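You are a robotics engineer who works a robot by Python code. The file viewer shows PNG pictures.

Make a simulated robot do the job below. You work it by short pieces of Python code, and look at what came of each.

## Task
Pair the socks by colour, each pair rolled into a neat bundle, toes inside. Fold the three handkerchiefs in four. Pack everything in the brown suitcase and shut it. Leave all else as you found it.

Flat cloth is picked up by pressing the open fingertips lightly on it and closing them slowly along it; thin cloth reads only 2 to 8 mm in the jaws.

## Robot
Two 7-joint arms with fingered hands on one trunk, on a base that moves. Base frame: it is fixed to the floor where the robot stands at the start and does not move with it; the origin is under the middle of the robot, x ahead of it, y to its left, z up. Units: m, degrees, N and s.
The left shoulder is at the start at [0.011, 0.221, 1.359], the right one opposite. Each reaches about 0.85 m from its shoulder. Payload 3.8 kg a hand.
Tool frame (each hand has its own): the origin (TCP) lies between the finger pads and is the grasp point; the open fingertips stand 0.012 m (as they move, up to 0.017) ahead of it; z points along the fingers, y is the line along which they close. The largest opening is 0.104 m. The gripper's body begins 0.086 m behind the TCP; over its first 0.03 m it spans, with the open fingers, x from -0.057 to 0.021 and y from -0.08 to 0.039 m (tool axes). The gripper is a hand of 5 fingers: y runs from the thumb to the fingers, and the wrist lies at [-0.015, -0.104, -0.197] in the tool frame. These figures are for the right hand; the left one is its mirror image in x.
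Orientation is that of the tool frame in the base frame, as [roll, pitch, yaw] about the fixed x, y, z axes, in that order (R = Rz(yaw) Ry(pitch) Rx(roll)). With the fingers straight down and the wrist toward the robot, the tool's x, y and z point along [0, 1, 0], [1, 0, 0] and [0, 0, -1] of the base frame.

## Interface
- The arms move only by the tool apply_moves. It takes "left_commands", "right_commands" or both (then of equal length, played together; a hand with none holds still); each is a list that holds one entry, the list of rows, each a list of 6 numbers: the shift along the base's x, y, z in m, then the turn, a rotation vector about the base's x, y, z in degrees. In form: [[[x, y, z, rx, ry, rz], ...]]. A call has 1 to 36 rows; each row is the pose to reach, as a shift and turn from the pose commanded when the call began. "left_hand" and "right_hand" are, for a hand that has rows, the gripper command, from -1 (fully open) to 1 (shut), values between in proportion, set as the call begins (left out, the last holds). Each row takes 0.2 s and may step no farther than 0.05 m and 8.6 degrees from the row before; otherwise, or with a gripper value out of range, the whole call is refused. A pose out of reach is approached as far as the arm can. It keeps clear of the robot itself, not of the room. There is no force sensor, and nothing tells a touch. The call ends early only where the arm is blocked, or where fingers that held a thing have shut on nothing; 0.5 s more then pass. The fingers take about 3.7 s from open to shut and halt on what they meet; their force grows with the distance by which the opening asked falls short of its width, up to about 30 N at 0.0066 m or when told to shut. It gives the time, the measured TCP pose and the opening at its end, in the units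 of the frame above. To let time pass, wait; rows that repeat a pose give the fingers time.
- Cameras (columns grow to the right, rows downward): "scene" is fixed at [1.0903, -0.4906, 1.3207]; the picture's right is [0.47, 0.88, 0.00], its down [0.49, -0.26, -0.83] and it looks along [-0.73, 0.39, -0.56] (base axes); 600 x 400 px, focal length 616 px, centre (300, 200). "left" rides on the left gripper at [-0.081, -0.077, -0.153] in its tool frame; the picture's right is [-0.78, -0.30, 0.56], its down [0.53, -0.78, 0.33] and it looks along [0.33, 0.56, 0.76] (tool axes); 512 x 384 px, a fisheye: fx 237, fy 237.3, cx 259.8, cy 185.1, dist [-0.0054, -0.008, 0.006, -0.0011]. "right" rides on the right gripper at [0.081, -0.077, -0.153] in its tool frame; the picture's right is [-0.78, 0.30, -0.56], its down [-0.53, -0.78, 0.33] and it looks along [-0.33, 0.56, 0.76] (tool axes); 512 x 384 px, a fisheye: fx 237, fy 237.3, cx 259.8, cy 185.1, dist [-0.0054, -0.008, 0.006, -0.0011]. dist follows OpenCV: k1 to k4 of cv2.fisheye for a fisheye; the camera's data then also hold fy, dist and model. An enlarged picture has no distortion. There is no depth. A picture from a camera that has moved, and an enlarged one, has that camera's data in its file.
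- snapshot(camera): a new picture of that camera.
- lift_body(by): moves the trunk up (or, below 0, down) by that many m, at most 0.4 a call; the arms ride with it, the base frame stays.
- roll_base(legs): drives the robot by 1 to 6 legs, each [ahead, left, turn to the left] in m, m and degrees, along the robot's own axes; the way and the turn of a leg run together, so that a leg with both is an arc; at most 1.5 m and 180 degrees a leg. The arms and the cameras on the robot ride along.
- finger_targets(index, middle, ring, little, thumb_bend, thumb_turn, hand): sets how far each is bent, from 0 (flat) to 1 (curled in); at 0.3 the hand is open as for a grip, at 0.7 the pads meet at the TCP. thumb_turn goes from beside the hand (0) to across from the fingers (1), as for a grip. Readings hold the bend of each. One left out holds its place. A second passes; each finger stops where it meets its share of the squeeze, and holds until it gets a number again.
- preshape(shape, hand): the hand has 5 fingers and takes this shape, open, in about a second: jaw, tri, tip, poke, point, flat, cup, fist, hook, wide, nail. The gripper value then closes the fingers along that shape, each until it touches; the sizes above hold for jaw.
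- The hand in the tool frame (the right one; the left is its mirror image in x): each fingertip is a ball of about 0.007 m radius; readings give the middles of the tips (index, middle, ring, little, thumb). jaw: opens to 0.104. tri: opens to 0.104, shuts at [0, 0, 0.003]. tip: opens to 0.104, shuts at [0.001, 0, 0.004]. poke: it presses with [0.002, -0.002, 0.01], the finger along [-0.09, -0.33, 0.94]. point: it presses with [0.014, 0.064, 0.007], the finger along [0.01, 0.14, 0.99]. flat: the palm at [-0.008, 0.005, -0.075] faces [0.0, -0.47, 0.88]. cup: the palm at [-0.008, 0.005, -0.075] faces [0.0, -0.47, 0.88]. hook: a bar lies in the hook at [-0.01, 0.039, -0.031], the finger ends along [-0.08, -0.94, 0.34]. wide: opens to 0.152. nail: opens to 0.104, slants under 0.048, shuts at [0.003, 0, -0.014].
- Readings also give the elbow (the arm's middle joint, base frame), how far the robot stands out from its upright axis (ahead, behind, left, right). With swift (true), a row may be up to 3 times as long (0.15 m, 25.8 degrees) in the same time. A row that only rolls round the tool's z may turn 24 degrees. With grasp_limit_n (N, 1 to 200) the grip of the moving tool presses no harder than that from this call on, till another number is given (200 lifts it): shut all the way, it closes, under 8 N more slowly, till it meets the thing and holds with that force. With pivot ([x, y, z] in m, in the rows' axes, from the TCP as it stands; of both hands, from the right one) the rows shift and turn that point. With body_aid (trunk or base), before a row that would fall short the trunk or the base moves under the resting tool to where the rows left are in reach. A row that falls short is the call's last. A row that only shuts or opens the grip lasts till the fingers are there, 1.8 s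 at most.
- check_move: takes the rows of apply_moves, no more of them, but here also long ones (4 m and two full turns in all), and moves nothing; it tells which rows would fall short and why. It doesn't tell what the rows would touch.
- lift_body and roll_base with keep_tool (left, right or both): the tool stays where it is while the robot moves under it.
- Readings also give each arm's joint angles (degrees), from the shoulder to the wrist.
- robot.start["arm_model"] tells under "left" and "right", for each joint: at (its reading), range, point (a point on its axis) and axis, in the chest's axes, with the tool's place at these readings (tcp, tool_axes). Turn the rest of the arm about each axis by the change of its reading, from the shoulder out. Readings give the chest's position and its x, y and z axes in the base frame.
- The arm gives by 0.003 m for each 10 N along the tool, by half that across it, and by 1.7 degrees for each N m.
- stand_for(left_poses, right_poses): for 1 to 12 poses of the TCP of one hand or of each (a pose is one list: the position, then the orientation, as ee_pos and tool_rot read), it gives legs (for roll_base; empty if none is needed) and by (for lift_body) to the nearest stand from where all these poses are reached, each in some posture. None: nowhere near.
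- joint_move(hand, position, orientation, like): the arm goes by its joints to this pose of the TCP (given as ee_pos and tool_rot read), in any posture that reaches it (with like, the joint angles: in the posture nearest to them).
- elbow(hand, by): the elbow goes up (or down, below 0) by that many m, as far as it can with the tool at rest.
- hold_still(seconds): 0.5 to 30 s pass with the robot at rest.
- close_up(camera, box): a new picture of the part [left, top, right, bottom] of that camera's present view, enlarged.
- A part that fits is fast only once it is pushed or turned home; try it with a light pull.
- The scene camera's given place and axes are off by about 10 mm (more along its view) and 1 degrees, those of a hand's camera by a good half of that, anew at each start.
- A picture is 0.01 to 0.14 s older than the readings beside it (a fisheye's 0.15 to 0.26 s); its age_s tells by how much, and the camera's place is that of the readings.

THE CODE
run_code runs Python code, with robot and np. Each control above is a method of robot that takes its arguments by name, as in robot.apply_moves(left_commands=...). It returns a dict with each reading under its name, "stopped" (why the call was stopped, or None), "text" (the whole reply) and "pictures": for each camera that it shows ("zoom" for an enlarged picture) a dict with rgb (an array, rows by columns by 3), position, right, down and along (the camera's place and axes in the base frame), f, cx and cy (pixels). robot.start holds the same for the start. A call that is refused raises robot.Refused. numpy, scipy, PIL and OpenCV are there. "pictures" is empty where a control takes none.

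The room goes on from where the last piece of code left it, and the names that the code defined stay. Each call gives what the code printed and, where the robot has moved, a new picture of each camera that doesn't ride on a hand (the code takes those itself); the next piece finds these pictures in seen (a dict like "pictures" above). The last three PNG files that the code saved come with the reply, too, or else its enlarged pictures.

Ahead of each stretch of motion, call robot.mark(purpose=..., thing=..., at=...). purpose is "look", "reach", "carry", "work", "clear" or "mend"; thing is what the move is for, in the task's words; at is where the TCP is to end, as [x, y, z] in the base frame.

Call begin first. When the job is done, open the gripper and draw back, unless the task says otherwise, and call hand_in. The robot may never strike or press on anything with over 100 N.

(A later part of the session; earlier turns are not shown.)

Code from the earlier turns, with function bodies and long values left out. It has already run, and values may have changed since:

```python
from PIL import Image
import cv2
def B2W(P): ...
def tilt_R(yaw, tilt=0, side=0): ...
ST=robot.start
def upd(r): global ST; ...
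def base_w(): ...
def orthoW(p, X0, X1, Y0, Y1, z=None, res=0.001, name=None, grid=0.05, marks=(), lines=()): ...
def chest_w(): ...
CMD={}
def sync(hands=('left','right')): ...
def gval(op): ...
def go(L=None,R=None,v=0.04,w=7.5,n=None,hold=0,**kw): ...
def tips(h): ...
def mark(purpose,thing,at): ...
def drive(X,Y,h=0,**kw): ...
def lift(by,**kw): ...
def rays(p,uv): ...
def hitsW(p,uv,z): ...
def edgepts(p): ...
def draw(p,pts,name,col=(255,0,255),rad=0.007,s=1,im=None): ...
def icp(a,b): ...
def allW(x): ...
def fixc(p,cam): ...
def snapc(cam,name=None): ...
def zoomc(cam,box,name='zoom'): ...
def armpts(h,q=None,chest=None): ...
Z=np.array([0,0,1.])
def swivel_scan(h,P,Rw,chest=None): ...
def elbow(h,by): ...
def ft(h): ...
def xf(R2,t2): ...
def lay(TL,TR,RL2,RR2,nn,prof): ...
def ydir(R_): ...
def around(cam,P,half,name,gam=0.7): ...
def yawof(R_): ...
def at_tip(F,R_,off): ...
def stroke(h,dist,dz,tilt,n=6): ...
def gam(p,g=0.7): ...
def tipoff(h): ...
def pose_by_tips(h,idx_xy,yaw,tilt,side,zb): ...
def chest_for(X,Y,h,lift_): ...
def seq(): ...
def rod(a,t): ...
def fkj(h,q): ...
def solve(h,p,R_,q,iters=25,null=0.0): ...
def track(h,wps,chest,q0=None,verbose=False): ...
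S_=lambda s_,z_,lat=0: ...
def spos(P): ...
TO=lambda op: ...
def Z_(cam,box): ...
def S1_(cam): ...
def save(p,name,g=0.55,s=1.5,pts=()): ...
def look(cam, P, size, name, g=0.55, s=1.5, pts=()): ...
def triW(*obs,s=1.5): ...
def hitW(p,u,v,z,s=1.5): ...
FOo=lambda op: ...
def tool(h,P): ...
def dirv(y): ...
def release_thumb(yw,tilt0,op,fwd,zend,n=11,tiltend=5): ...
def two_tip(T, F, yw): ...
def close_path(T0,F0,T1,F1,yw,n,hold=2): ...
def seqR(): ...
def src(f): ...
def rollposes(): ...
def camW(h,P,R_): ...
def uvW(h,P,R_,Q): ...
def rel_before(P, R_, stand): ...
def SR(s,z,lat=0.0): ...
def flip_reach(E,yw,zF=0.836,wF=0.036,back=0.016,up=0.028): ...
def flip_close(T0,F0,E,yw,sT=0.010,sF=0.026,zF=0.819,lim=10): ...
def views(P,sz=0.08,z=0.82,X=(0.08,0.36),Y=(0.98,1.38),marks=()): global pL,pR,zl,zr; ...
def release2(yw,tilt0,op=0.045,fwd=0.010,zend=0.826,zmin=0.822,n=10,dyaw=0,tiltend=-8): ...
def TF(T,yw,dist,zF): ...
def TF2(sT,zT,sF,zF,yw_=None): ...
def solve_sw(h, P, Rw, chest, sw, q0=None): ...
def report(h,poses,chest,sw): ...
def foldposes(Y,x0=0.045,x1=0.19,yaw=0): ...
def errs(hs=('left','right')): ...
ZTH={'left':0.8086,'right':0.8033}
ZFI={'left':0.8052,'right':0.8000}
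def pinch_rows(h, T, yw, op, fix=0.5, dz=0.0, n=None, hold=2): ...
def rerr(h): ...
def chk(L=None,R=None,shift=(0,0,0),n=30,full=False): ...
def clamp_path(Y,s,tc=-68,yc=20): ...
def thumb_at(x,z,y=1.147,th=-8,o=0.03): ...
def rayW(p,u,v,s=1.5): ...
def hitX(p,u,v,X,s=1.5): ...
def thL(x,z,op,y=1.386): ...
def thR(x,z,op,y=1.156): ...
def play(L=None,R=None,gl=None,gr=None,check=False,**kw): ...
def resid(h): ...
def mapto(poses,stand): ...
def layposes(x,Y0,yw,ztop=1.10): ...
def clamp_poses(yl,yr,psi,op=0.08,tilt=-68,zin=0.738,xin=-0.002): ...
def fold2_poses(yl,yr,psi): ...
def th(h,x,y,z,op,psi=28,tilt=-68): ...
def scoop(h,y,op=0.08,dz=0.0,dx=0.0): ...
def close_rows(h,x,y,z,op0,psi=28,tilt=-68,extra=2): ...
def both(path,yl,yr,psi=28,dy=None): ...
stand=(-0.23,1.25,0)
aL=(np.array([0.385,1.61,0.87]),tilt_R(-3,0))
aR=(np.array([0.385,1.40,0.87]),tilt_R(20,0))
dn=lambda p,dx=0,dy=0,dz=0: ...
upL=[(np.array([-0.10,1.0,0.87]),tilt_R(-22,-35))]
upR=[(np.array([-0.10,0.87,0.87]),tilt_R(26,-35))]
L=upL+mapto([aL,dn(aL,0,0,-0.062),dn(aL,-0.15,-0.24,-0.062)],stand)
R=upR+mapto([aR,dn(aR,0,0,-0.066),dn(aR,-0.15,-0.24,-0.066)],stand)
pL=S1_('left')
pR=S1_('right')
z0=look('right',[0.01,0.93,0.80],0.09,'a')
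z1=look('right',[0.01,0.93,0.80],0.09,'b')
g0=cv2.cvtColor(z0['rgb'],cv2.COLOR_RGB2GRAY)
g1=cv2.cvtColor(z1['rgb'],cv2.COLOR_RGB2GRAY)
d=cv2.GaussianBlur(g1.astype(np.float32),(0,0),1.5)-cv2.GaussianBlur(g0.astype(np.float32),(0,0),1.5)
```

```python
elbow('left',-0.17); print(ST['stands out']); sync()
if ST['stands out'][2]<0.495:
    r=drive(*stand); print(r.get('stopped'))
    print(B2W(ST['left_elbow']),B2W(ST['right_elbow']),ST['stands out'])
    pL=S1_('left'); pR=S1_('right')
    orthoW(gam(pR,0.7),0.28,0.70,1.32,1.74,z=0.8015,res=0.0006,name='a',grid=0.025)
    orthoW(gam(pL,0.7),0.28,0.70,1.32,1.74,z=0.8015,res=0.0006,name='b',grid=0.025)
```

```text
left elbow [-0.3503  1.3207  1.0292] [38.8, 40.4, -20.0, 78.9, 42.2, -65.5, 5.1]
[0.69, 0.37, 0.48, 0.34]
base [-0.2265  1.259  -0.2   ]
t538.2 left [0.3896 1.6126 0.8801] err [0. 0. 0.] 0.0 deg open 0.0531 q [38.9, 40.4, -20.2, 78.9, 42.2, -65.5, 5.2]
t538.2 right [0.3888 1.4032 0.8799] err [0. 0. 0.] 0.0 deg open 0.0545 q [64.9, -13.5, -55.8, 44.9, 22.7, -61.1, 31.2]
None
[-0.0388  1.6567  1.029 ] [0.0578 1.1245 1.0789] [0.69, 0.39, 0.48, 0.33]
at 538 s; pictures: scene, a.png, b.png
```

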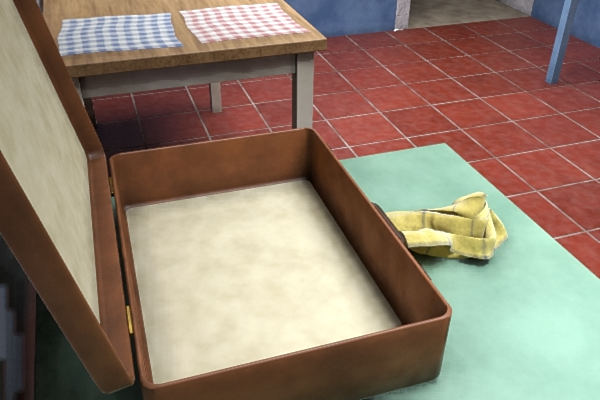

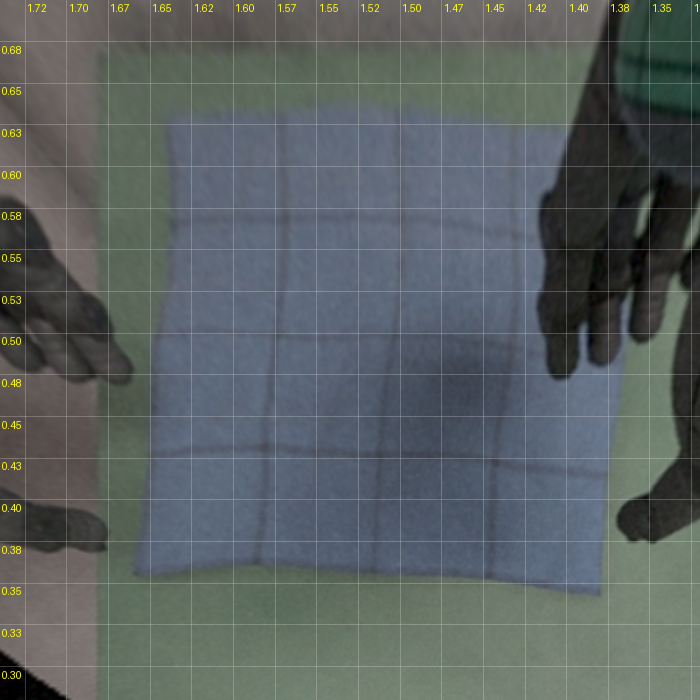

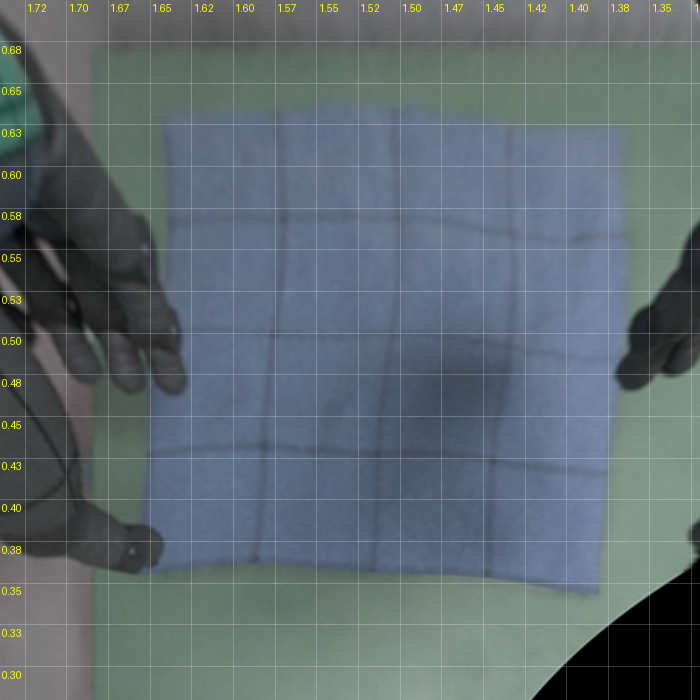

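```python
def press_pose(h,T,yw,op=0.055,dz=0.0):
    d=dirv(yw); T=np.array([T[0],T[1],0.])
    return two_tip(T+Z*(ZTH[h]+dz),T+d*(op+0.015)+Z*(ZFI[h]+dz),yw)[0]
tl=press_pose('left',(0.373,1.618),-3); tr=press_pose('right',(0.357,1.398),20)
print(tl[0],tr[0],chk([tl],[tr]))
mark('reach','blue handkerchief',tr[0])
r=go([dn(tl,0,0,0.012)],[dn(tr,0,0,0.012)],v=0.025); ft('left'); ft('right')
r=go([dn(tl,0,0,0.001)],[dn(tr,0,0,0.001)],v=0.006); errs()
zl=look('left',tl[0],0.06,'a'); zr=look('right',tr[0],0.06,'b'); print(ST['stands out'])
```

```text
[0.4081 1.6162 0.8104] [0.39   1.41   0.8051] right hand would fall short: row 29, 30 (row 29: joint 2 at its end (1 is at the shoulder); short by 0.004 m and 0.0 degrees; the last pose is in reach with the trunk moved by -0.1 m; with body_aid the robot looks for a place from which the rows are in reach)
t539.5 left [0.4074 1.6156 0.8226] err [-0.0008 -0.0006  0.0002] 0.2 deg open 0.0531 q [42.9, 34.7, -23.4, 64.1, 41.3, -59.4, -0.5]
t539.5 right [0.3889 1.4089 0.8178] err [-0.0011 -0.0011  0.0007] 0.3 deg open 0.0545 q [74.2, -24.0, -87.8, 15.0, 58.0, -43.2, 29.7]
left tips [[-0.0065, 0.0343, 0.004], [0.0114, 0.0342, 0.0042], [0.0268, 0.0364, 0.0013], [0.0431, 0.0373, -0.012], [-0.0002, -0.0349, 0.0023]] [0.49, 0.49, 0.49, 0.49, 0.51, 1.0] z [0.817  0.8169 0.8197 0.8329 0.8219]
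right tips [[0.0062, 0.0345, 0.004], [-0.0114, 0.035, 0.0046], [-0.0288, 0.0357, 0.0005], [-0.0419, 0.0374, -0.0128], [0.0, -0.0353, 0.0025]] [0.49, 0.49, 0.49, 0.49, 0.49, 1.0] z [0.8122 0.8115 0.8155 0.8286 0.817 ]
t540.1 left [0.4075 1.6164 0.8168] err [-0.0006  0.0003  0.0054] 0.2 deg open 0.0531 q [42.8, 34.4, -23.4, 63.2, 41.3, -58.5, -0.9]
t540.1 right [0.3888 1.409  0.8179] err [-0.0013 -0.001   0.0118] 0.3 deg open 0.0545 q [74.2, -24.0, -87.7, 15.1, 57.9, -43.3, 29.7]
OFF -> sync right
left z cmd 0.8114 meas 0.8168 tips z [0.8112 0.8111 0.8139 0.8271 0.8161] tool [[-0.0065, 0.0343, 0.004], [0.0114, 0.0342, 0.0042], [-0.0002, -0.0349, 0.0023]]
right z cmd 0.8179 meas 0.8179 tips z [0.8123 0.8116 0.8156 0.8287 0.8171] tool [[0.0062, 0.0345, 0.004], [-0.0114, 0.035, 0.0046], [0.0, -0.0353, 0.0025]]
[0.7, 0.39, 0.44, 0.33]
at 540 s; pictures: scene, a.png, b.png
```

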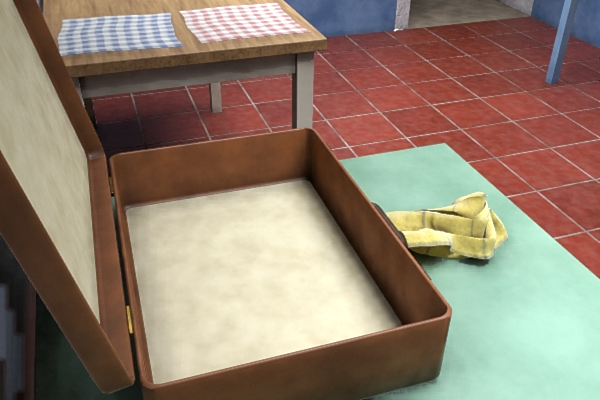

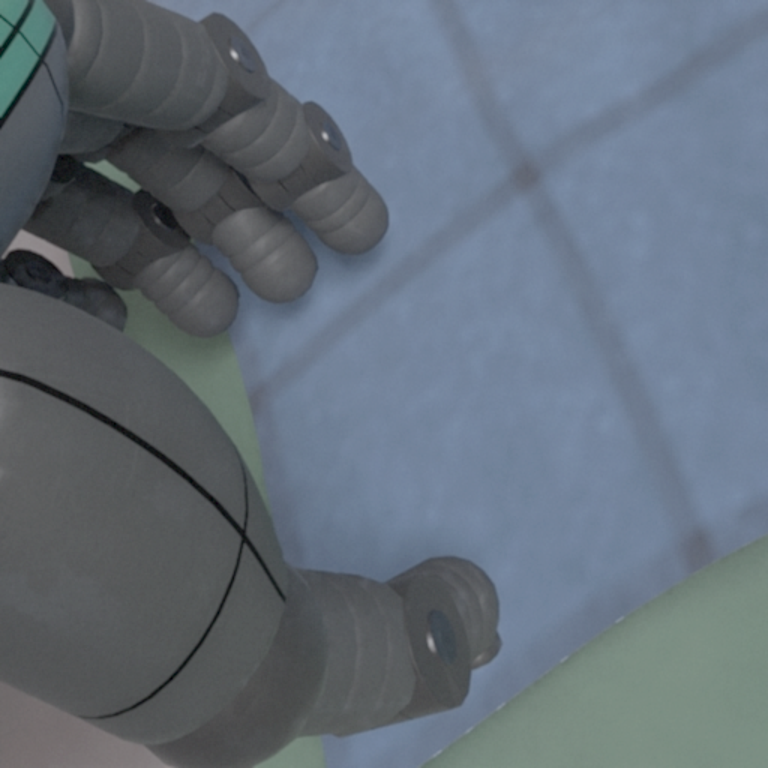

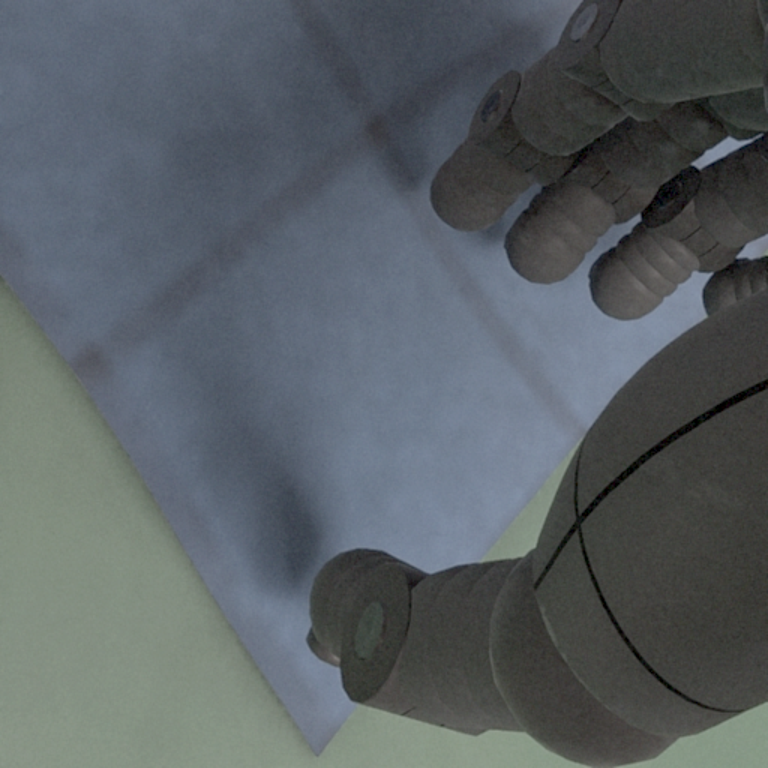

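```python
r=lift(-0.07,keep_tool='both'); print(r.get('stopped'), B2W(ST['left_elbow']),B2W(ST['right_elbow']),ST['stands out'])
t=chk([dn(tl,0,0,0.001)],[dn(tr,0,0,0.001)]); print(t)
if t.startswith('every'):
    r=go([dn(tl,0,0,0.001)],[dn(tr,0,0,0.001)],v=0.006); errs()
    zl=look('left',tl[0],0.06,'a'); zr=look('right',tr[0],0.06,'b')
```

```text
chest [-0.2085  1.2545  1.1345] [ 0.9868 -0.0023 -0.1618] [-0.208, 0.248]
t541.9 left [0.4078 1.6159 0.819 ] err [0. 0. 0.] 0.0 deg open 0.0531 q [45.6, 40.3, -19.9, 78.2, 42.9, -69.9, 4.4]
t541.9 right [0.3889 1.4088 0.8188] err [0. 0. 0.] 0.0 deg open 0.0545 q [86.4, -7.5, -90.0, 50.5, 54.1, -57.5, 47.3]
None [-0.0105  1.6564  0.96  ] [0.1091 1.1001 1.065 ] [0.7, 0.39, 0.47, 0.33]
every row is in reach
t543.0 left [0.408  1.6161 0.813 ] err [-0.0001 -0.0001  0.0016] 0.1 deg open 0.0542 q [45.6, 39.9, -20.1, 77.2, 42.7, -69.2, 4.0]
t543.0 right [0.3891 1.4099 0.8082] err [-0.001  -0.0002  0.0021] 0.3 deg open 0.0548 q [85.2, -8.5, -90.0, 48.3, 53.9, -56.1, 46.4]
left z cmd 0.8114 meas 0.8130 tips z [0.8074 0.8072 0.81   0.8233 0.8123] tool [[-0.0065, 0.0343, 0.004], [0.0114, 0.0342, 0.0042], [-0.0002, -0.0349, 0.0023]]
right z cmd 0.8061 meas 0.8082 tips z [0.8027 0.8033 0.806  0.8192 0.8072] tool [[0.0062, 0.0345, 0.004], [-0.0109, 0.0341, 0.0034], [0.0, -0.0353, 0.0025]]
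at 543 s; pictures: scene, a.png, b.png
```

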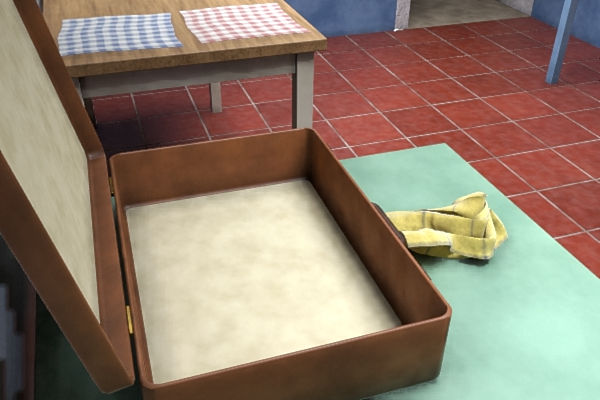

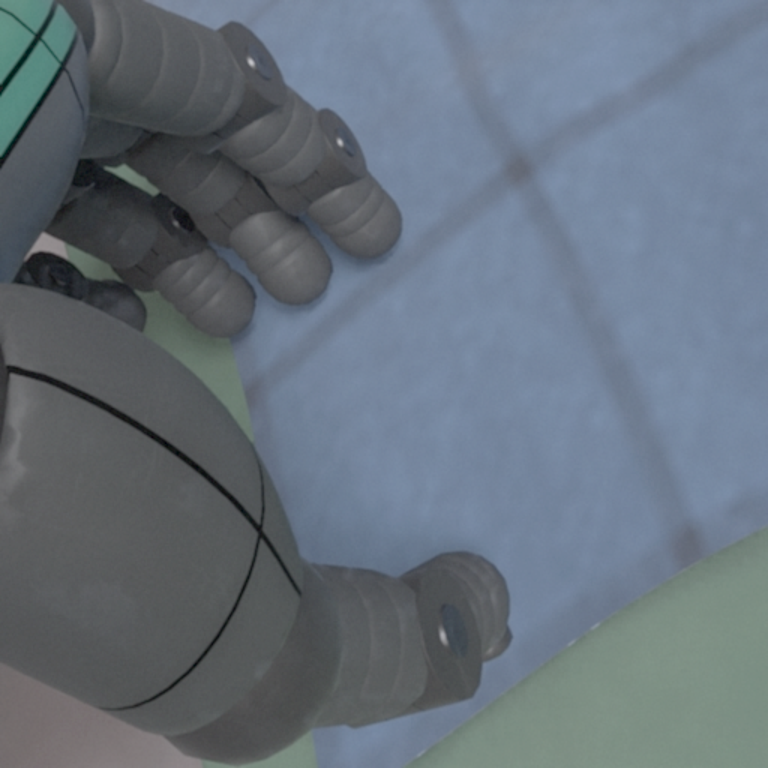

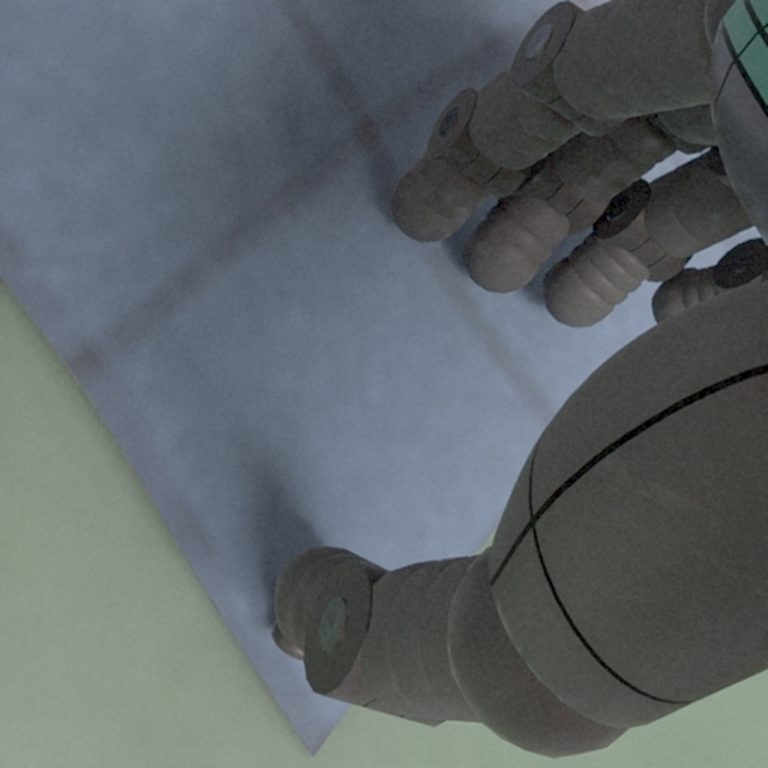

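```python
tl2=(tl[0]+np.array([0,0,0.0]),tilt_R(-3,1.6)); tr2=(tr[0]+np.array([0,0,0.0002]),tilt_R(20,1.8))
L=[dn(tl2,-0.004,-0.003),dn(tl2,-0.242,-0.21)]; R=[dn(tr2,-0.004,-0.003),dn(tr2,-0.23,-0.21)]
t=chk(L,R); print(t)
if t.startswith('every'):
    mark('carry','blue handkerchief',R[-1][0])
    r=go(L,R,v=0.018); errs()
    pL=S1_('left'); pR=S1_('right')
    orthoW(gam(pR,0.7),0.05,0.50,1.10,1.55,z=0.8015,res=0.0006,name='a',grid=0.025)
    orthoW(gam(pL,0.7),0.05,0.50,1.10,1.55,z=0.8015,res=0.0006,name='b',grid=0.025)
    print(B2W(ST['left_elbow']),ST['stands out'])
```

```text
every row is in reach
t547.3 left [0.1667 1.4066 0.8124] err [0.0006 0.0005 0.002 ] 0.7 deg open 0.0551 q [10.8, 42.2, -27.1, 140.3, 14.6, -88.3, 44.9]
t547.3 right [0.1607 1.2013 0.8087] err [0.0006 0.0013 0.0034] 0.6 deg open 0.0554 q [81.9, 49.4, -98.7, 134.5, 31.6, -70.8, 75.4]
left z cmd 0.8104 meas 0.8124 tips z [0.8071 0.8078 0.8105 0.8238 0.8107] tool [[-0.0057, 0.0356, 0.0047], [0.0111, 0.0348, 0.004], [-0.0002, -0.0349, 0.0023]]
right z cmd 0.8053 meas 0.8087 tips z [0.804  0.8043 0.8075 0.8207 0.8069] tool [[0.0062, 0.0345, 0.004], [-0.011, 0.0347, 0.0037], [0.0, -0.0353, 0.0025]]
[-0.1367  1.6608  0.9039] [0.46, 0.39, 0.48, 0.48]
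at 547 s; pictures: scene, a.png, b.png
```

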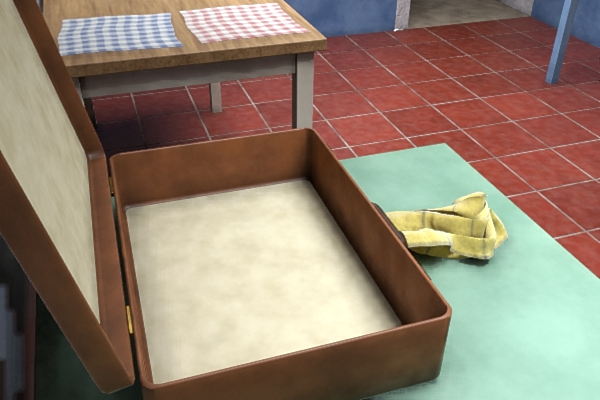

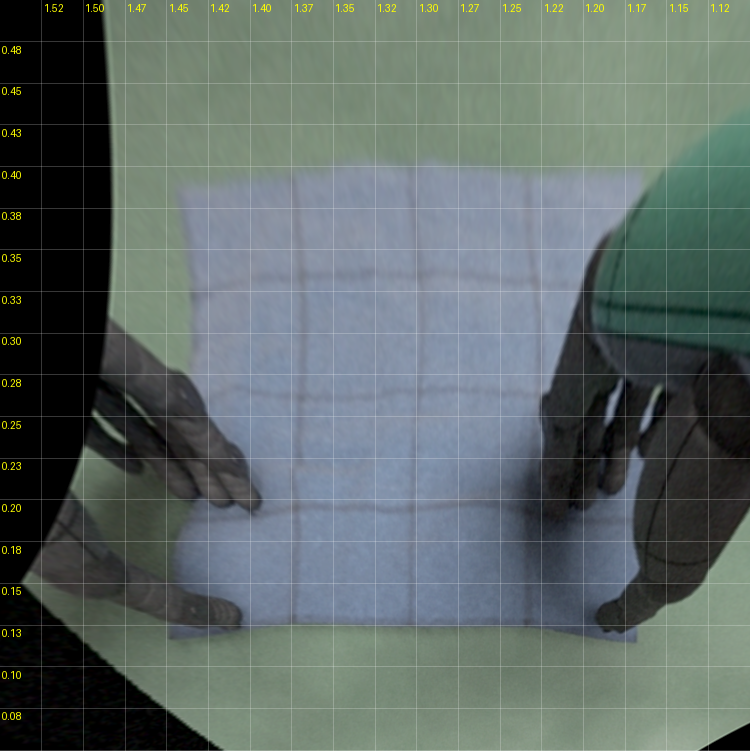

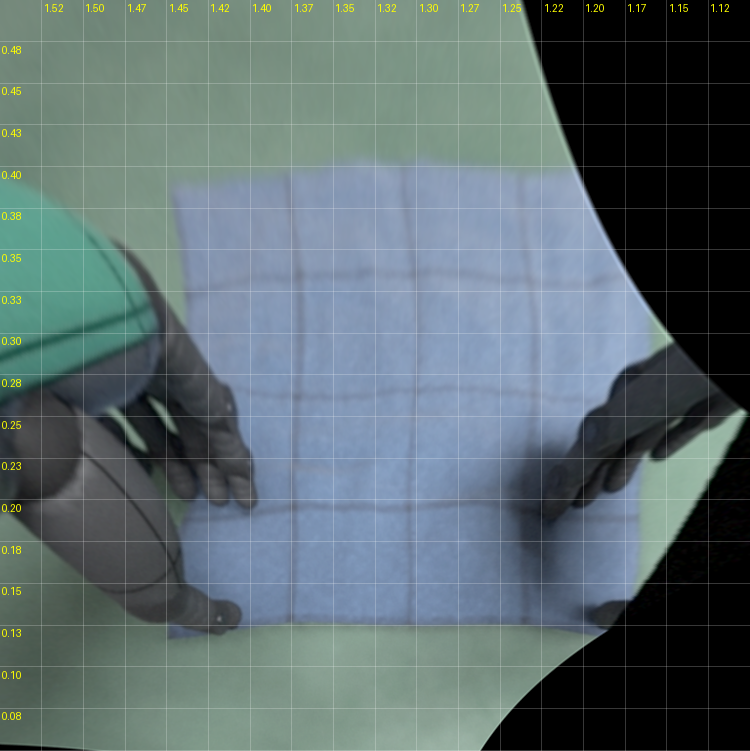

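```python
b=base_w()
mark('carry','blue handkerchief',CMD['right'][0]+np.array([-0.176,-0.045,0]))
cL,cR=CMD['left'],CMD['right']
r=drive(b[0]-0.176,b[1]-0.045,b[2]); print(r.get('stopped')); errs()
pL=S1_('left'); pR=S1_('right')
orthoW(gam(pR,0.7),-0.12,0.30,1.05,1.47,z=0.8015,res=0.0006,name='a',grid=0.025)
zl=look('left',[-0.02,1.15,0.79],0.07,'b'); zr=look('right',[-0.02,1.37,0.79],0.07,'c')
```

```text
base [-0.4017  1.2068 -0.2   ]
t549.4 left [-0.0127  1.3609  0.813 ] err [0. 0. 0.] 0.0 deg open 0.0548 q [10.7, 42.2, -26.9, 140.4, 15.0, -88.4, 44.8]
t549.4 right [-0.019   1.1559  0.8085] err [0. 0. 0.] 0.0 deg open 0.0539 q [81.8, 49.4, -98.7, 134.6, 31.8, -70.9, 75.5]
None
left z cmd 0.8130 meas 0.8130 tips z [0.8077 0.8083 0.8109 0.8242 0.8114] tool [[-0.0062, 0.0342, 0.0046], [0.0111, 0.0348, 0.004], [-0.0002, -0.0349, 0.0023]]
right z cmd 0.8085 meas 0.8085 tips z [0.8037 0.8054 0.8071 0.8203 0.8069] tool [[0.0062, 0.0345, 0.004], [-0.0109, 0.0316, 0.0023], [0.0, -0.0353, 0.0025]]
at 550 s; pictures: scene, a.png, b.png, c.png
```

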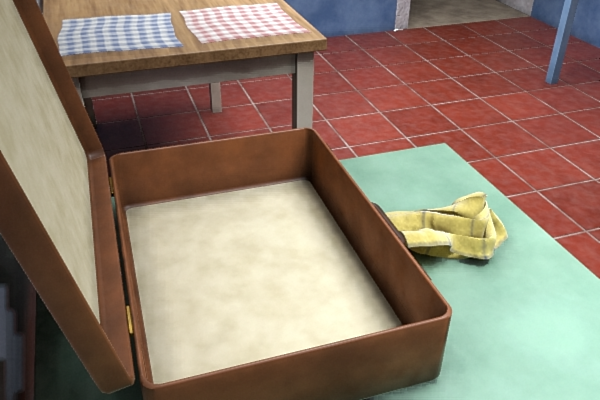

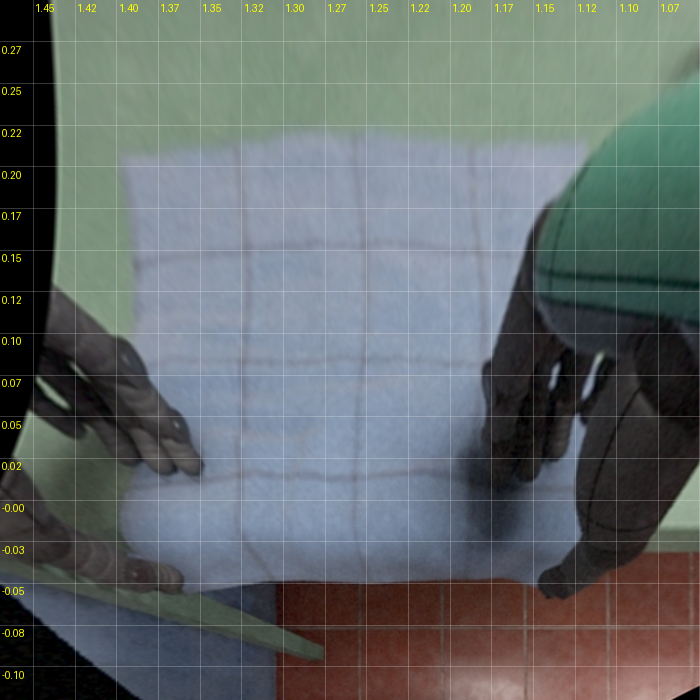

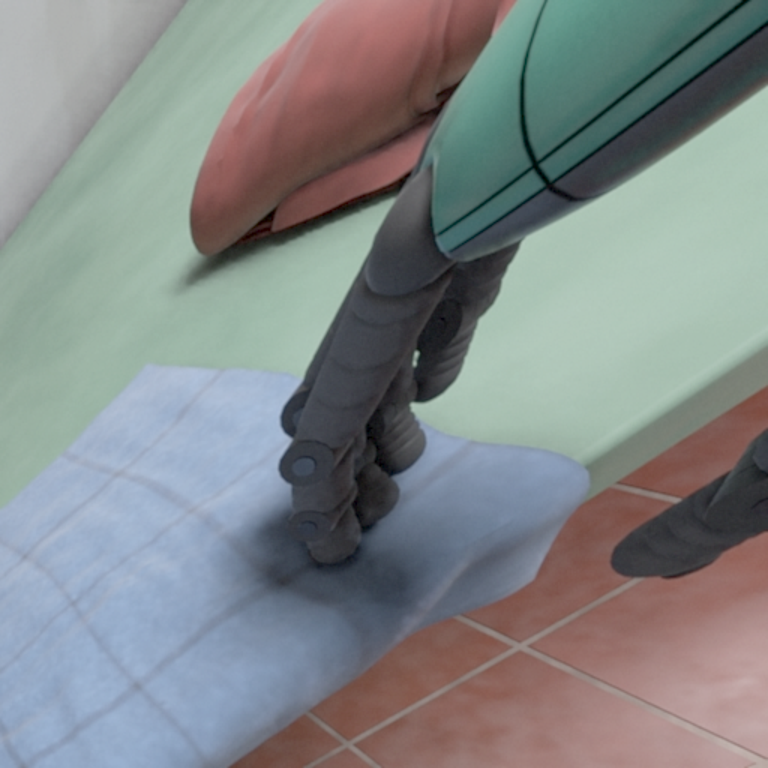

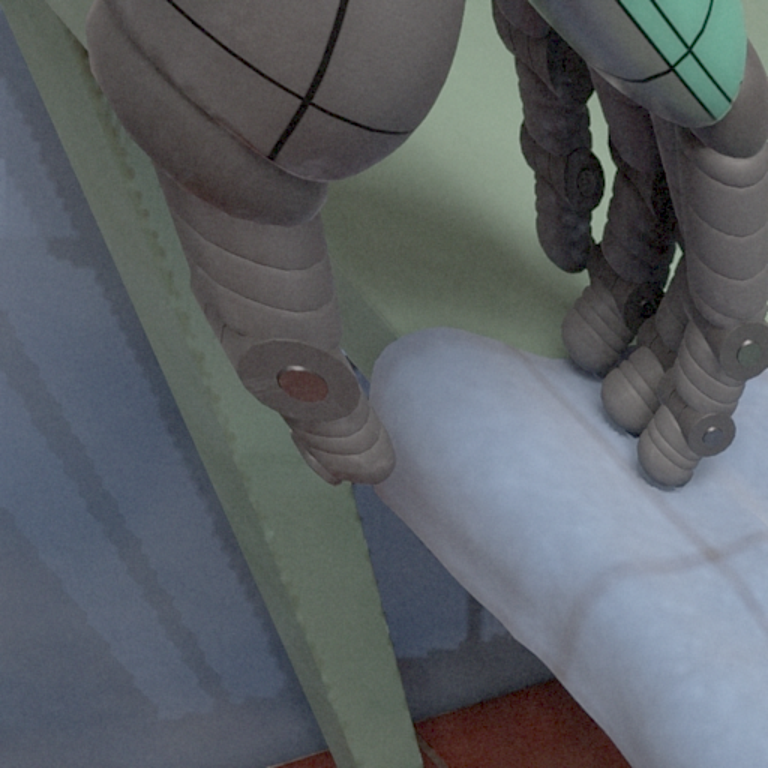

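```python
def scoop(h,y,op=0.08,psi=28,zin=0.737,dx=0.0):
    s=1 if h=='left' else -1; T=lambda x,yy,z: th(h,x+dx,yy,z,op,psi); k=np.tan(np.radians(psi))*0.4
    app=[T(-0.065,y+s*0.06*k,zin+0.012),T(-0.048,y+s*0.04*k,zin),T(-0.002,y,zin)]
    sc=[T(-0.002,y,0.750),T(-0.018,y,0.753),T(-0.028,y,0.765),T(-0.036,y,0.778),T(-0.040,y,0.788)]
    return app,sc
stand=(-0.49,1.245,0); yl,yr=1.374,1.148
upL=[dn(CMD['left'],-0.005,0,0.035)]; upR=[dn(CMD['right'],-0.005,0,0.035)]
preL=[(np.array([-0.085,1.385,0.85]),tilt_R(-15,-45))]; preR=[(np.array([-0.085,1.14,0.85]),tilt_R(15,-45))]
aL,sL=scoop('left',yl,0.07,15); aR,sR=scoop('right',yr,0.07,15)
hL=[(np.array([0.0,yl,0.98]),tilt_R(-10,-35)),(np.array([0.03,yl,1.11]),tilt_R(-10,-25))]; hR=[(np.array([0.0,yr,0.98]),tilt_R(10,-35)),(np.array([0.03,yr,1.11]),tilt_R(10,-25))]
print(chk(upL+mapto(preL+aL+sL+hL,stand),upR+mapto(preR+aR+sR+hR,stand),n=36))
st2=(-0.40,0.90,50)
print(chk(upL+mapto(hL,stand)+mapto(layposes(-0.045,1.16,76),st2),upR+mapto(hR,stand)+mapto(layposes(0.19,1.16,95),st2),n=36))
print(mapto(preL,stand)[0][0],mapto(preR,stand)[0][0])
```

```text
left hand would fall short: row 2, 3, 4, 5, 6, 7, 8, 9, 10, 11, 12, 13, 14, 15, 16, 17, 18 (row 2: joint 4 at its end (1 is at the shoulder); short by 0.006 m and 1.0 degrees; another posture of the arm reaches the last pose; with body_aid the robot looks for a place from which the rows are in reach) / right hand would fall short: row 5, 6, 7, 8, 9, 10, 11, 12 (row 5: joint 4 at its end (1 is at the shoulder); short by 0.004 m and 2.0 degrees; another posture of the arm reaches the last pose; with body_aid the robot looks for a place from which the rows are in reach)
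left hand would fall short: row 2, 3, 4, 5, 6, 7 (row 2: joint 4 at its end (1 is at the shoulder); short by 0.015 m and 3.0 degrees; the last pose is in reach with the trunk moved by 0.05 m; with body_aid the robot looks for a place from which the rows are in reach)
[0.0037 1.3454 0.85  ] [0.0029 1.1004 0.85  ]
at 550 s; pictures: scene
```

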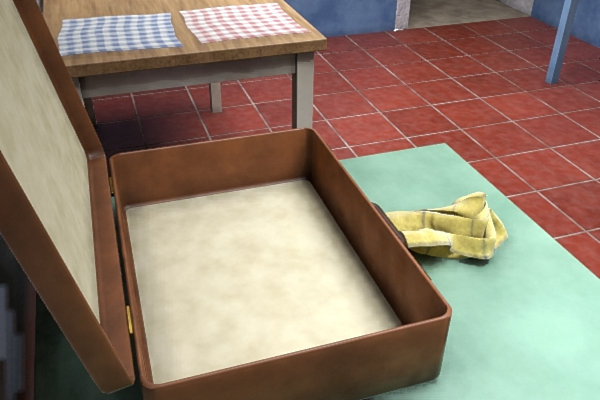

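```python
mark('reach','blue handkerchief',[-0.10,1.19,0.88])
r=lift(0.07); print(r.get('stopped'),B2W(ST['left_elbow']),ST['stands out'])
r=drive(*stand); print(r.get('stopped'),B2W(ST['left_elbow']),ST['stands out'])
print(chk(preL+aL+sL+hL,preR+aR+sR+hR,n=36))
pL=S1_('left'); pR=S1_('right')
save(pL,'a',0.6,1.5); save(pR,'b',0.6,1.5)
```

```text
chest [-0.4087  1.2089  1.207 ] [ 0.9964 -0.0012 -0.0849] [-0.279, 0.178]
t551.6 left [-0.012   1.3609  0.8819] err [0. 0. 0.] 0.0 deg open 0.0554 q [5.3, 33.2, -22.8, 135.9, 12.3, -89.0, 36.1]
t551.6 right [-0.0175  1.156   0.8774] err [0. 0. 0.] 0.0 deg open 0.0551 q [43.7, 44.9, -64.9, 130.3, 26.3, -78.7, 53.8]
None [-0.3397  1.5802  0.953 ] [0.46, 0.36, 0.44, 0.47]
base [-0.4922  1.2483  0.    ]
t553.5 left [-0.1025  1.3994  0.8819] err [0. 0. 0.] 0.0 deg open 0.0554 q [5.3, 33.2, -22.9, 136.0, 12.2, -89.1, 36.2]
t553.5 right [-0.108   1.1943  0.8778] err [0. 0. 0.] 0.0 deg open 0.0551 q [43.8, 45.0, -65.0, 130.5, 26.2, -78.7, 53.9]
None [-0.4307  1.6188  0.953 ] [0.46, 0.37, 0.44, 0.47]
every row is in reach
at 553 s; pictures: scene, a.png, b.png
```

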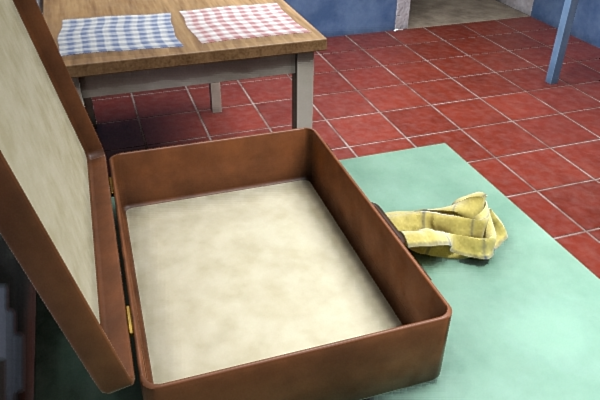

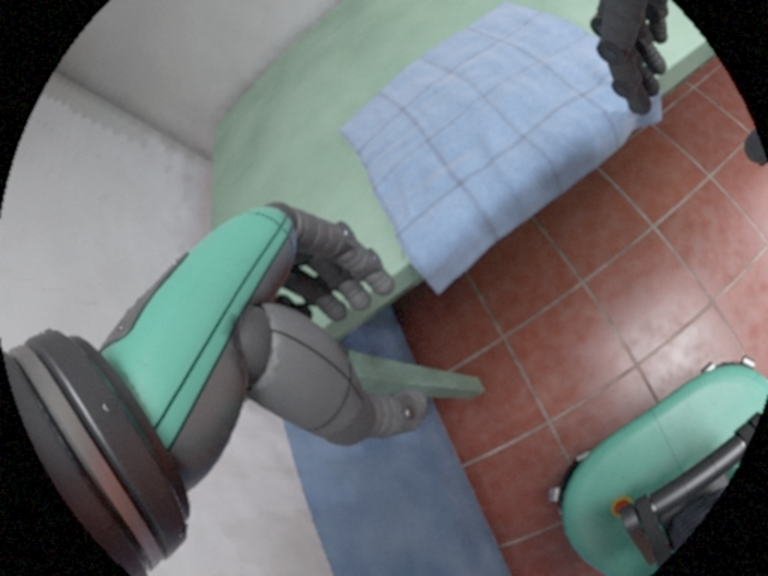

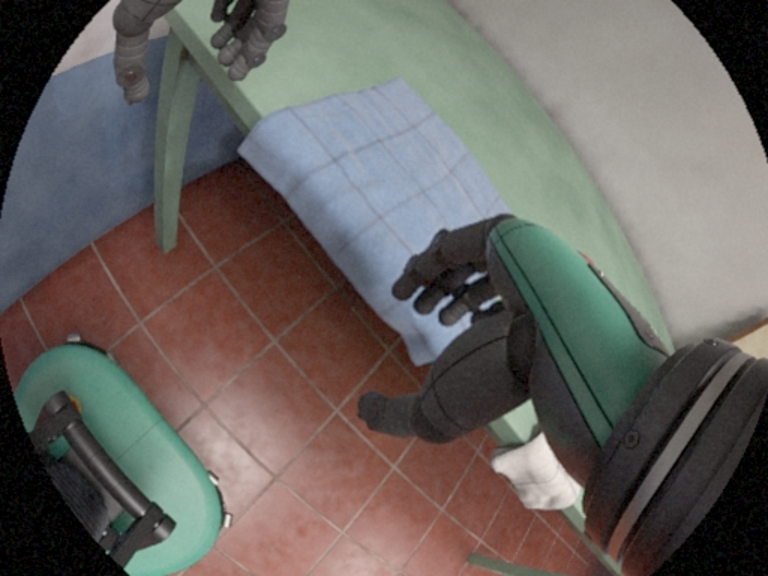

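```python
cl=triW((pL,438,295),(pR,237,150)); cr=triW((pL,662,122),(pR,415,367)); cm=triW((pL,565,192),(pR,331,259))
print(cl,cr,cm)
yl,yr=cl[0][1]-0.026,cr[0][1]+0.026
zin=min(cl[0][2],cr[0][2],cm[0][2])-0.018
print(yl,yr,zin)
aL,sL=scoop('left',yl,0.072,15,zin=zin); aR,sR=scoop('right',yr,0.072,15,zin=zin)
preL=[(np.array([-0.085,yl+0.012,0.825]),tilt_R(-15,-45))]; preR=[(np.array([-0.085,yr-0.008,0.825]),tilt_R(15,-45))]
t=chk(preL+aL+sL,preR+aR+sR,n=36); print(t)
if t.startswith('every') and 0.732<zin<0.75 and abs(yl-1.374)<0.012 and abs(yr-1.148)<0.012:
    mark('reach','blue handkerchief',aR[-1][0])
    r=go(preL+aL[:1],preR+aR[:1],v=0.03,gl=gval(0.072),gr=gval(0.072))
    r=go(aL[1:],aR[1:],v=0.016)
    print(tips('left').round(3),tips('right').round(3),B2W(ST['left_elbow']),ST['stands out'])
    pL=S1_('left'); pR=S1_('right')
    save(pL,'a',0.6,1.5); save(pR,'b',0.6,1.5)
```

```text
(array([-0.0276,  1.4032,  0.7457]), array([0.0003, 0.0003])) (array([-0.0169,  1.1134,  0.7362]), array([0.0004, 0.0004])) (array([-0.0251,  1.2546,  0.7569]), array([0.001, 0.001]))
1.3772 1.1394 0.7182
every row is in reach
at 553 s; pictures: scene
```

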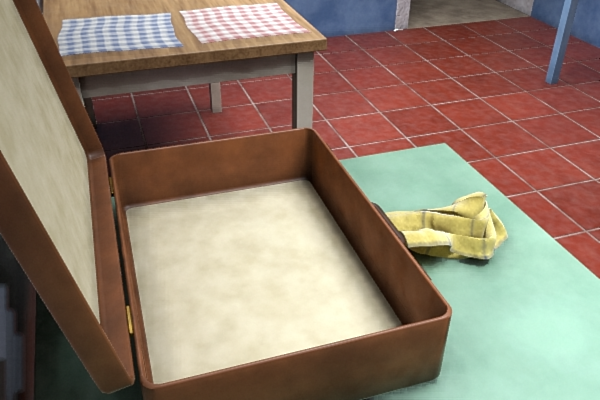

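```python
pL=S1_('left'); pR=S1_('right')
zl=look('left',[-0.02,1.26,0.77],0.17,'a'); zr=look('right',[-0.02,1.26,0.77],0.17,'b')
```

```text
at 553 s; pictures: a.png, b.png
```

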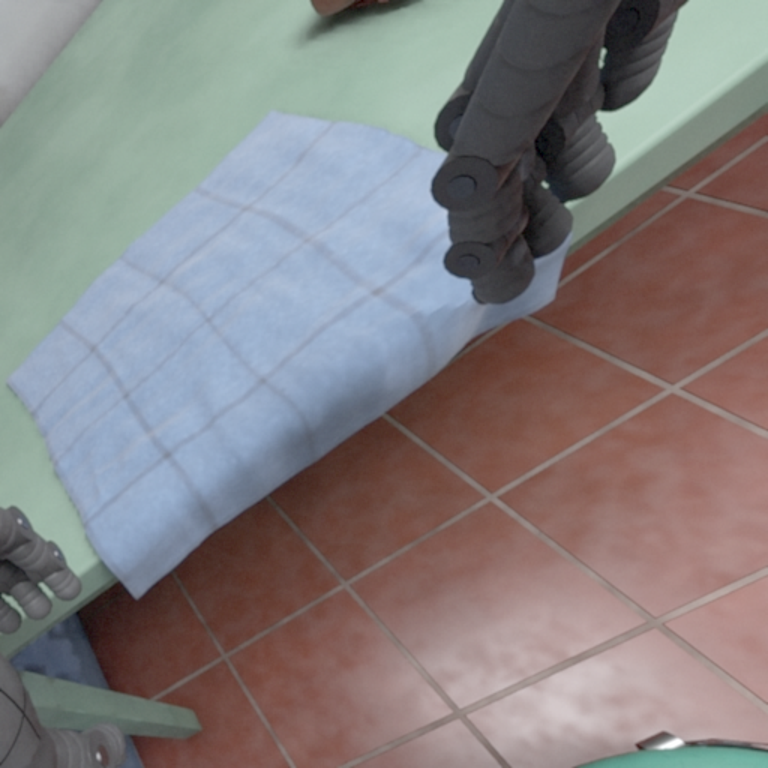

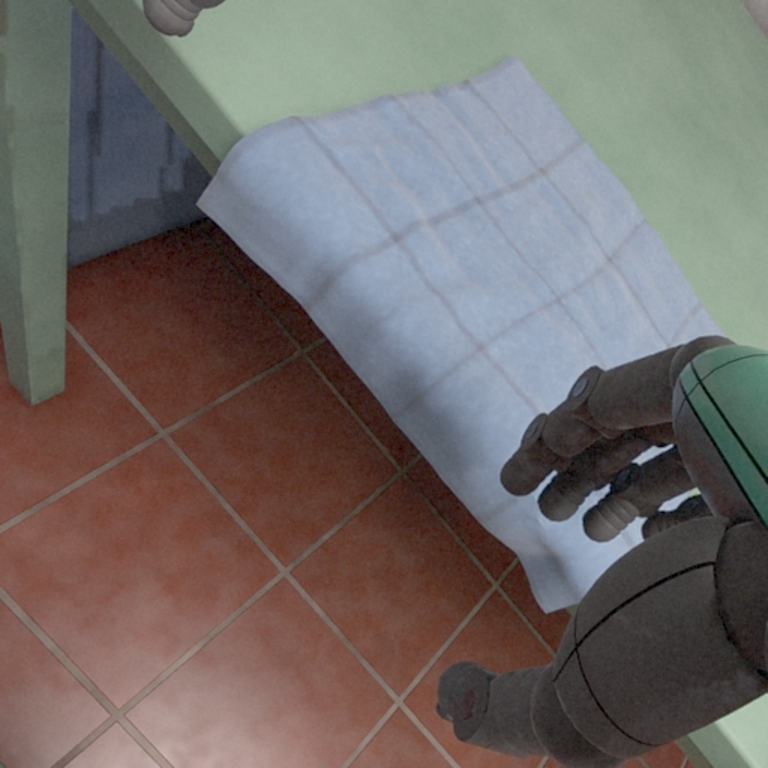

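```python
for nm,a,b in [('left corner',(136,599),(197,204)),('right corner',(555,300),(546,613)),('edge q1',(217,528),(301,305)),('edge mid',(316,460),(394,419)),('grid on table',(168,456),(397,238)),('grid mid',(263,381),(481,347))]:
    print(nm,triW((zl,*a),(zr,*b)))
```

```text
left corner (array([-0.0239,  1.4045,  0.7395]), array([0.0001, 0.0001]))
right corner (array([-0.0184,  1.1142,  0.7418]), array([0.0001, 0.0001]))
edge q1 (array([-0.0261,  1.3278,  0.7603]), array([0.0007, 0.0007]))
edge mid (array([-0.0187,  1.2548,  0.7475]), array([0., 0.]))
grid on table (array([0.022 , 1.3254, 0.7934]), array([0.0005, 0.0005]))
grid mid (array([0.022 , 1.2556, 0.7932]), array([0.0002, 0.0002]))
at 553 s; pictures: none, as the robot has not moved
```

```python
yl,yr=1.374,1.146
aL,sL=scoop('left',yl,0.082,15,zin=0.733); aR,sR=scoop('right',yr,0.082,15,zin=0.730)
preL=[(np.array([-0.085,yl+0.012,0.825]),tilt_R(-15,-45))]; preR=[(np.array([-0.085,yr-0.008,0.825]),tilt_R(15,-45))]
t=chk(preL+aL+sL,preR+aR+sR,n=36); print(t)
if t.startswith('every'):
    mark('reach','blue handkerchief',aR[-1][0])
    r=go(preL+aL[:1],preR+aR[:1],v=0.03,gl=gval(0.082),gr=gval(0.082))
    r=go(aL[1:],aR[1:],v=0.016)
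    print(tips('left').round(3),tips('right').round(3),B2W(ST['left_elbow']),ST['stands out'])
    zl=look('left',[-0.02,1.15,0.77],0.07,'a'); zr=look('right',[-0.02,1.37,0.77],0.07,'b')
```

```text
every row is in reach
t557.2 left [-0.0504  1.3762  0.7921] err [-0.0005 -0.0002  0.0005] 0.4 deg open 0.0821 q [-17.8, 8.3, -10.8, 90.6, -1.3, 38.6, 5.0]
t557.2 right [-0.0504  1.144   0.789 ] err [-0.0004  0.0004  0.0004] 0.2 deg open 0.0847 q [15.9, 40.7, -71.8, 89.7, -104.2, -64.4, 139.6]
t559.5 left [0.0128 1.3696 0.78  ] err [-0.0003 -0.0004  0.0004] 0.3 deg open 0.0821 q [-5.4, 6.6, -12.0, 78.4, -1.4, 38.3, 6.0]
t559.5 right [0.0122 1.1494 0.7766] err [-0.0008 -0.0006  0.    ] 0.2 deg open 0.0847 q [22.8, 33.6, -71.2, 77.0, -104.6, -60.6, 145.6]
[[ 0.033  1.358  0.823]
 [ 0.036  1.375  0.823]
 [ 0.038  1.391  0.824]
 [ 0.029  1.41   0.83 ]
 [-0.002  1.374  0.733]] [[ 0.032  1.161  0.82 ]
 [ 0.036  1.145  0.82 ]
 [ 0.038  1.127  0.822]
 [ 0.027  1.111  0.827]
 [-0.003  1.145  0.73 ]] [-0.4833  1.4952  0.9121] [0.54, 0.37, 0.34, 0.44]
at 560 s; pictures: scene, a.png, b.png
```

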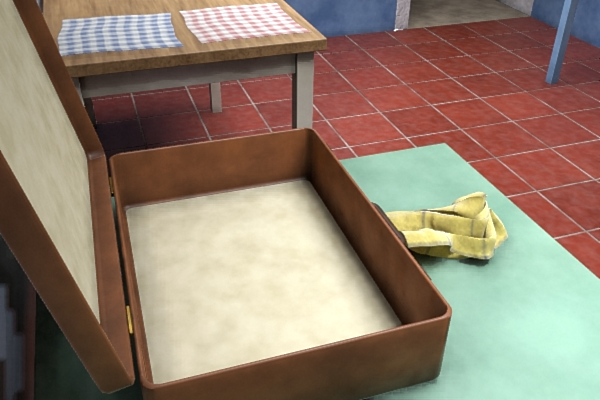

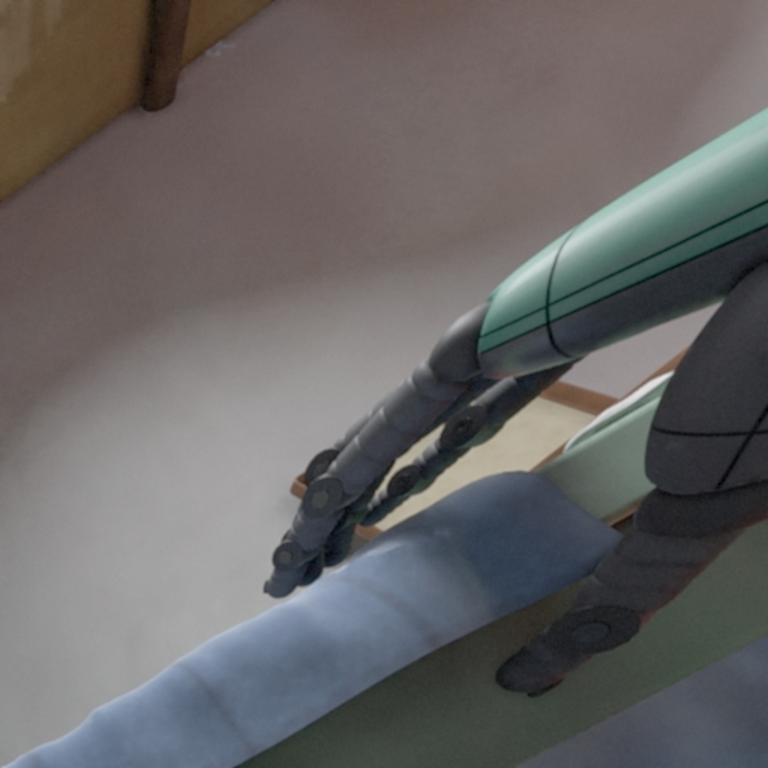

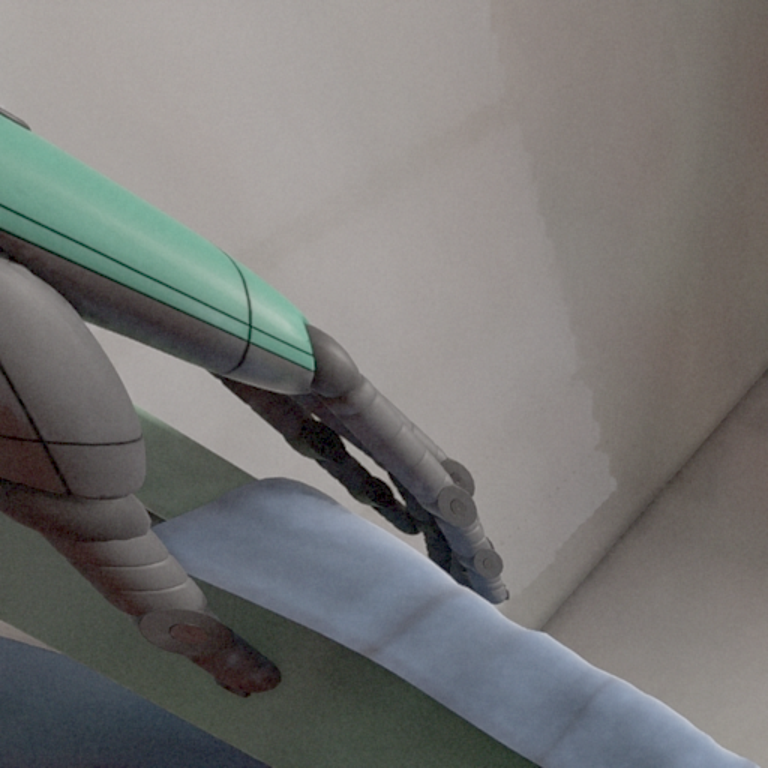

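```python
sR=[dn(p,0,0,-0.002) for p in sR]
r=go(sL,sR,v=0.008,w=5)
zl=look('left',[-0.035,1.15,0.79],0.055,'a'); zr=look('right',[-0.035,1.37,0.79],0.055,'b'); z3=look('left',[-0.035,1.37,0.79],0.055,'c')
```

```text
t562.2 left [-0.0258  1.3705  0.835 ] err [-0.0009  0.0005  0.0004] 0.3 deg open 0.0821 q [-16.8, 8.6, -10.9, 98.2, -1.1, 29.8, 5.3]
t562.2 right [-0.0264  1.1495  0.832 ] err [-0.0014 -0.0006 -0.0006] 0.3 deg open 0.0847 q [17.4, 43.1, -68.5, 97.2, -99.6, -59.1, 134.3]
at 562 s; pictures: scene, a.png, b.png, c.png
```

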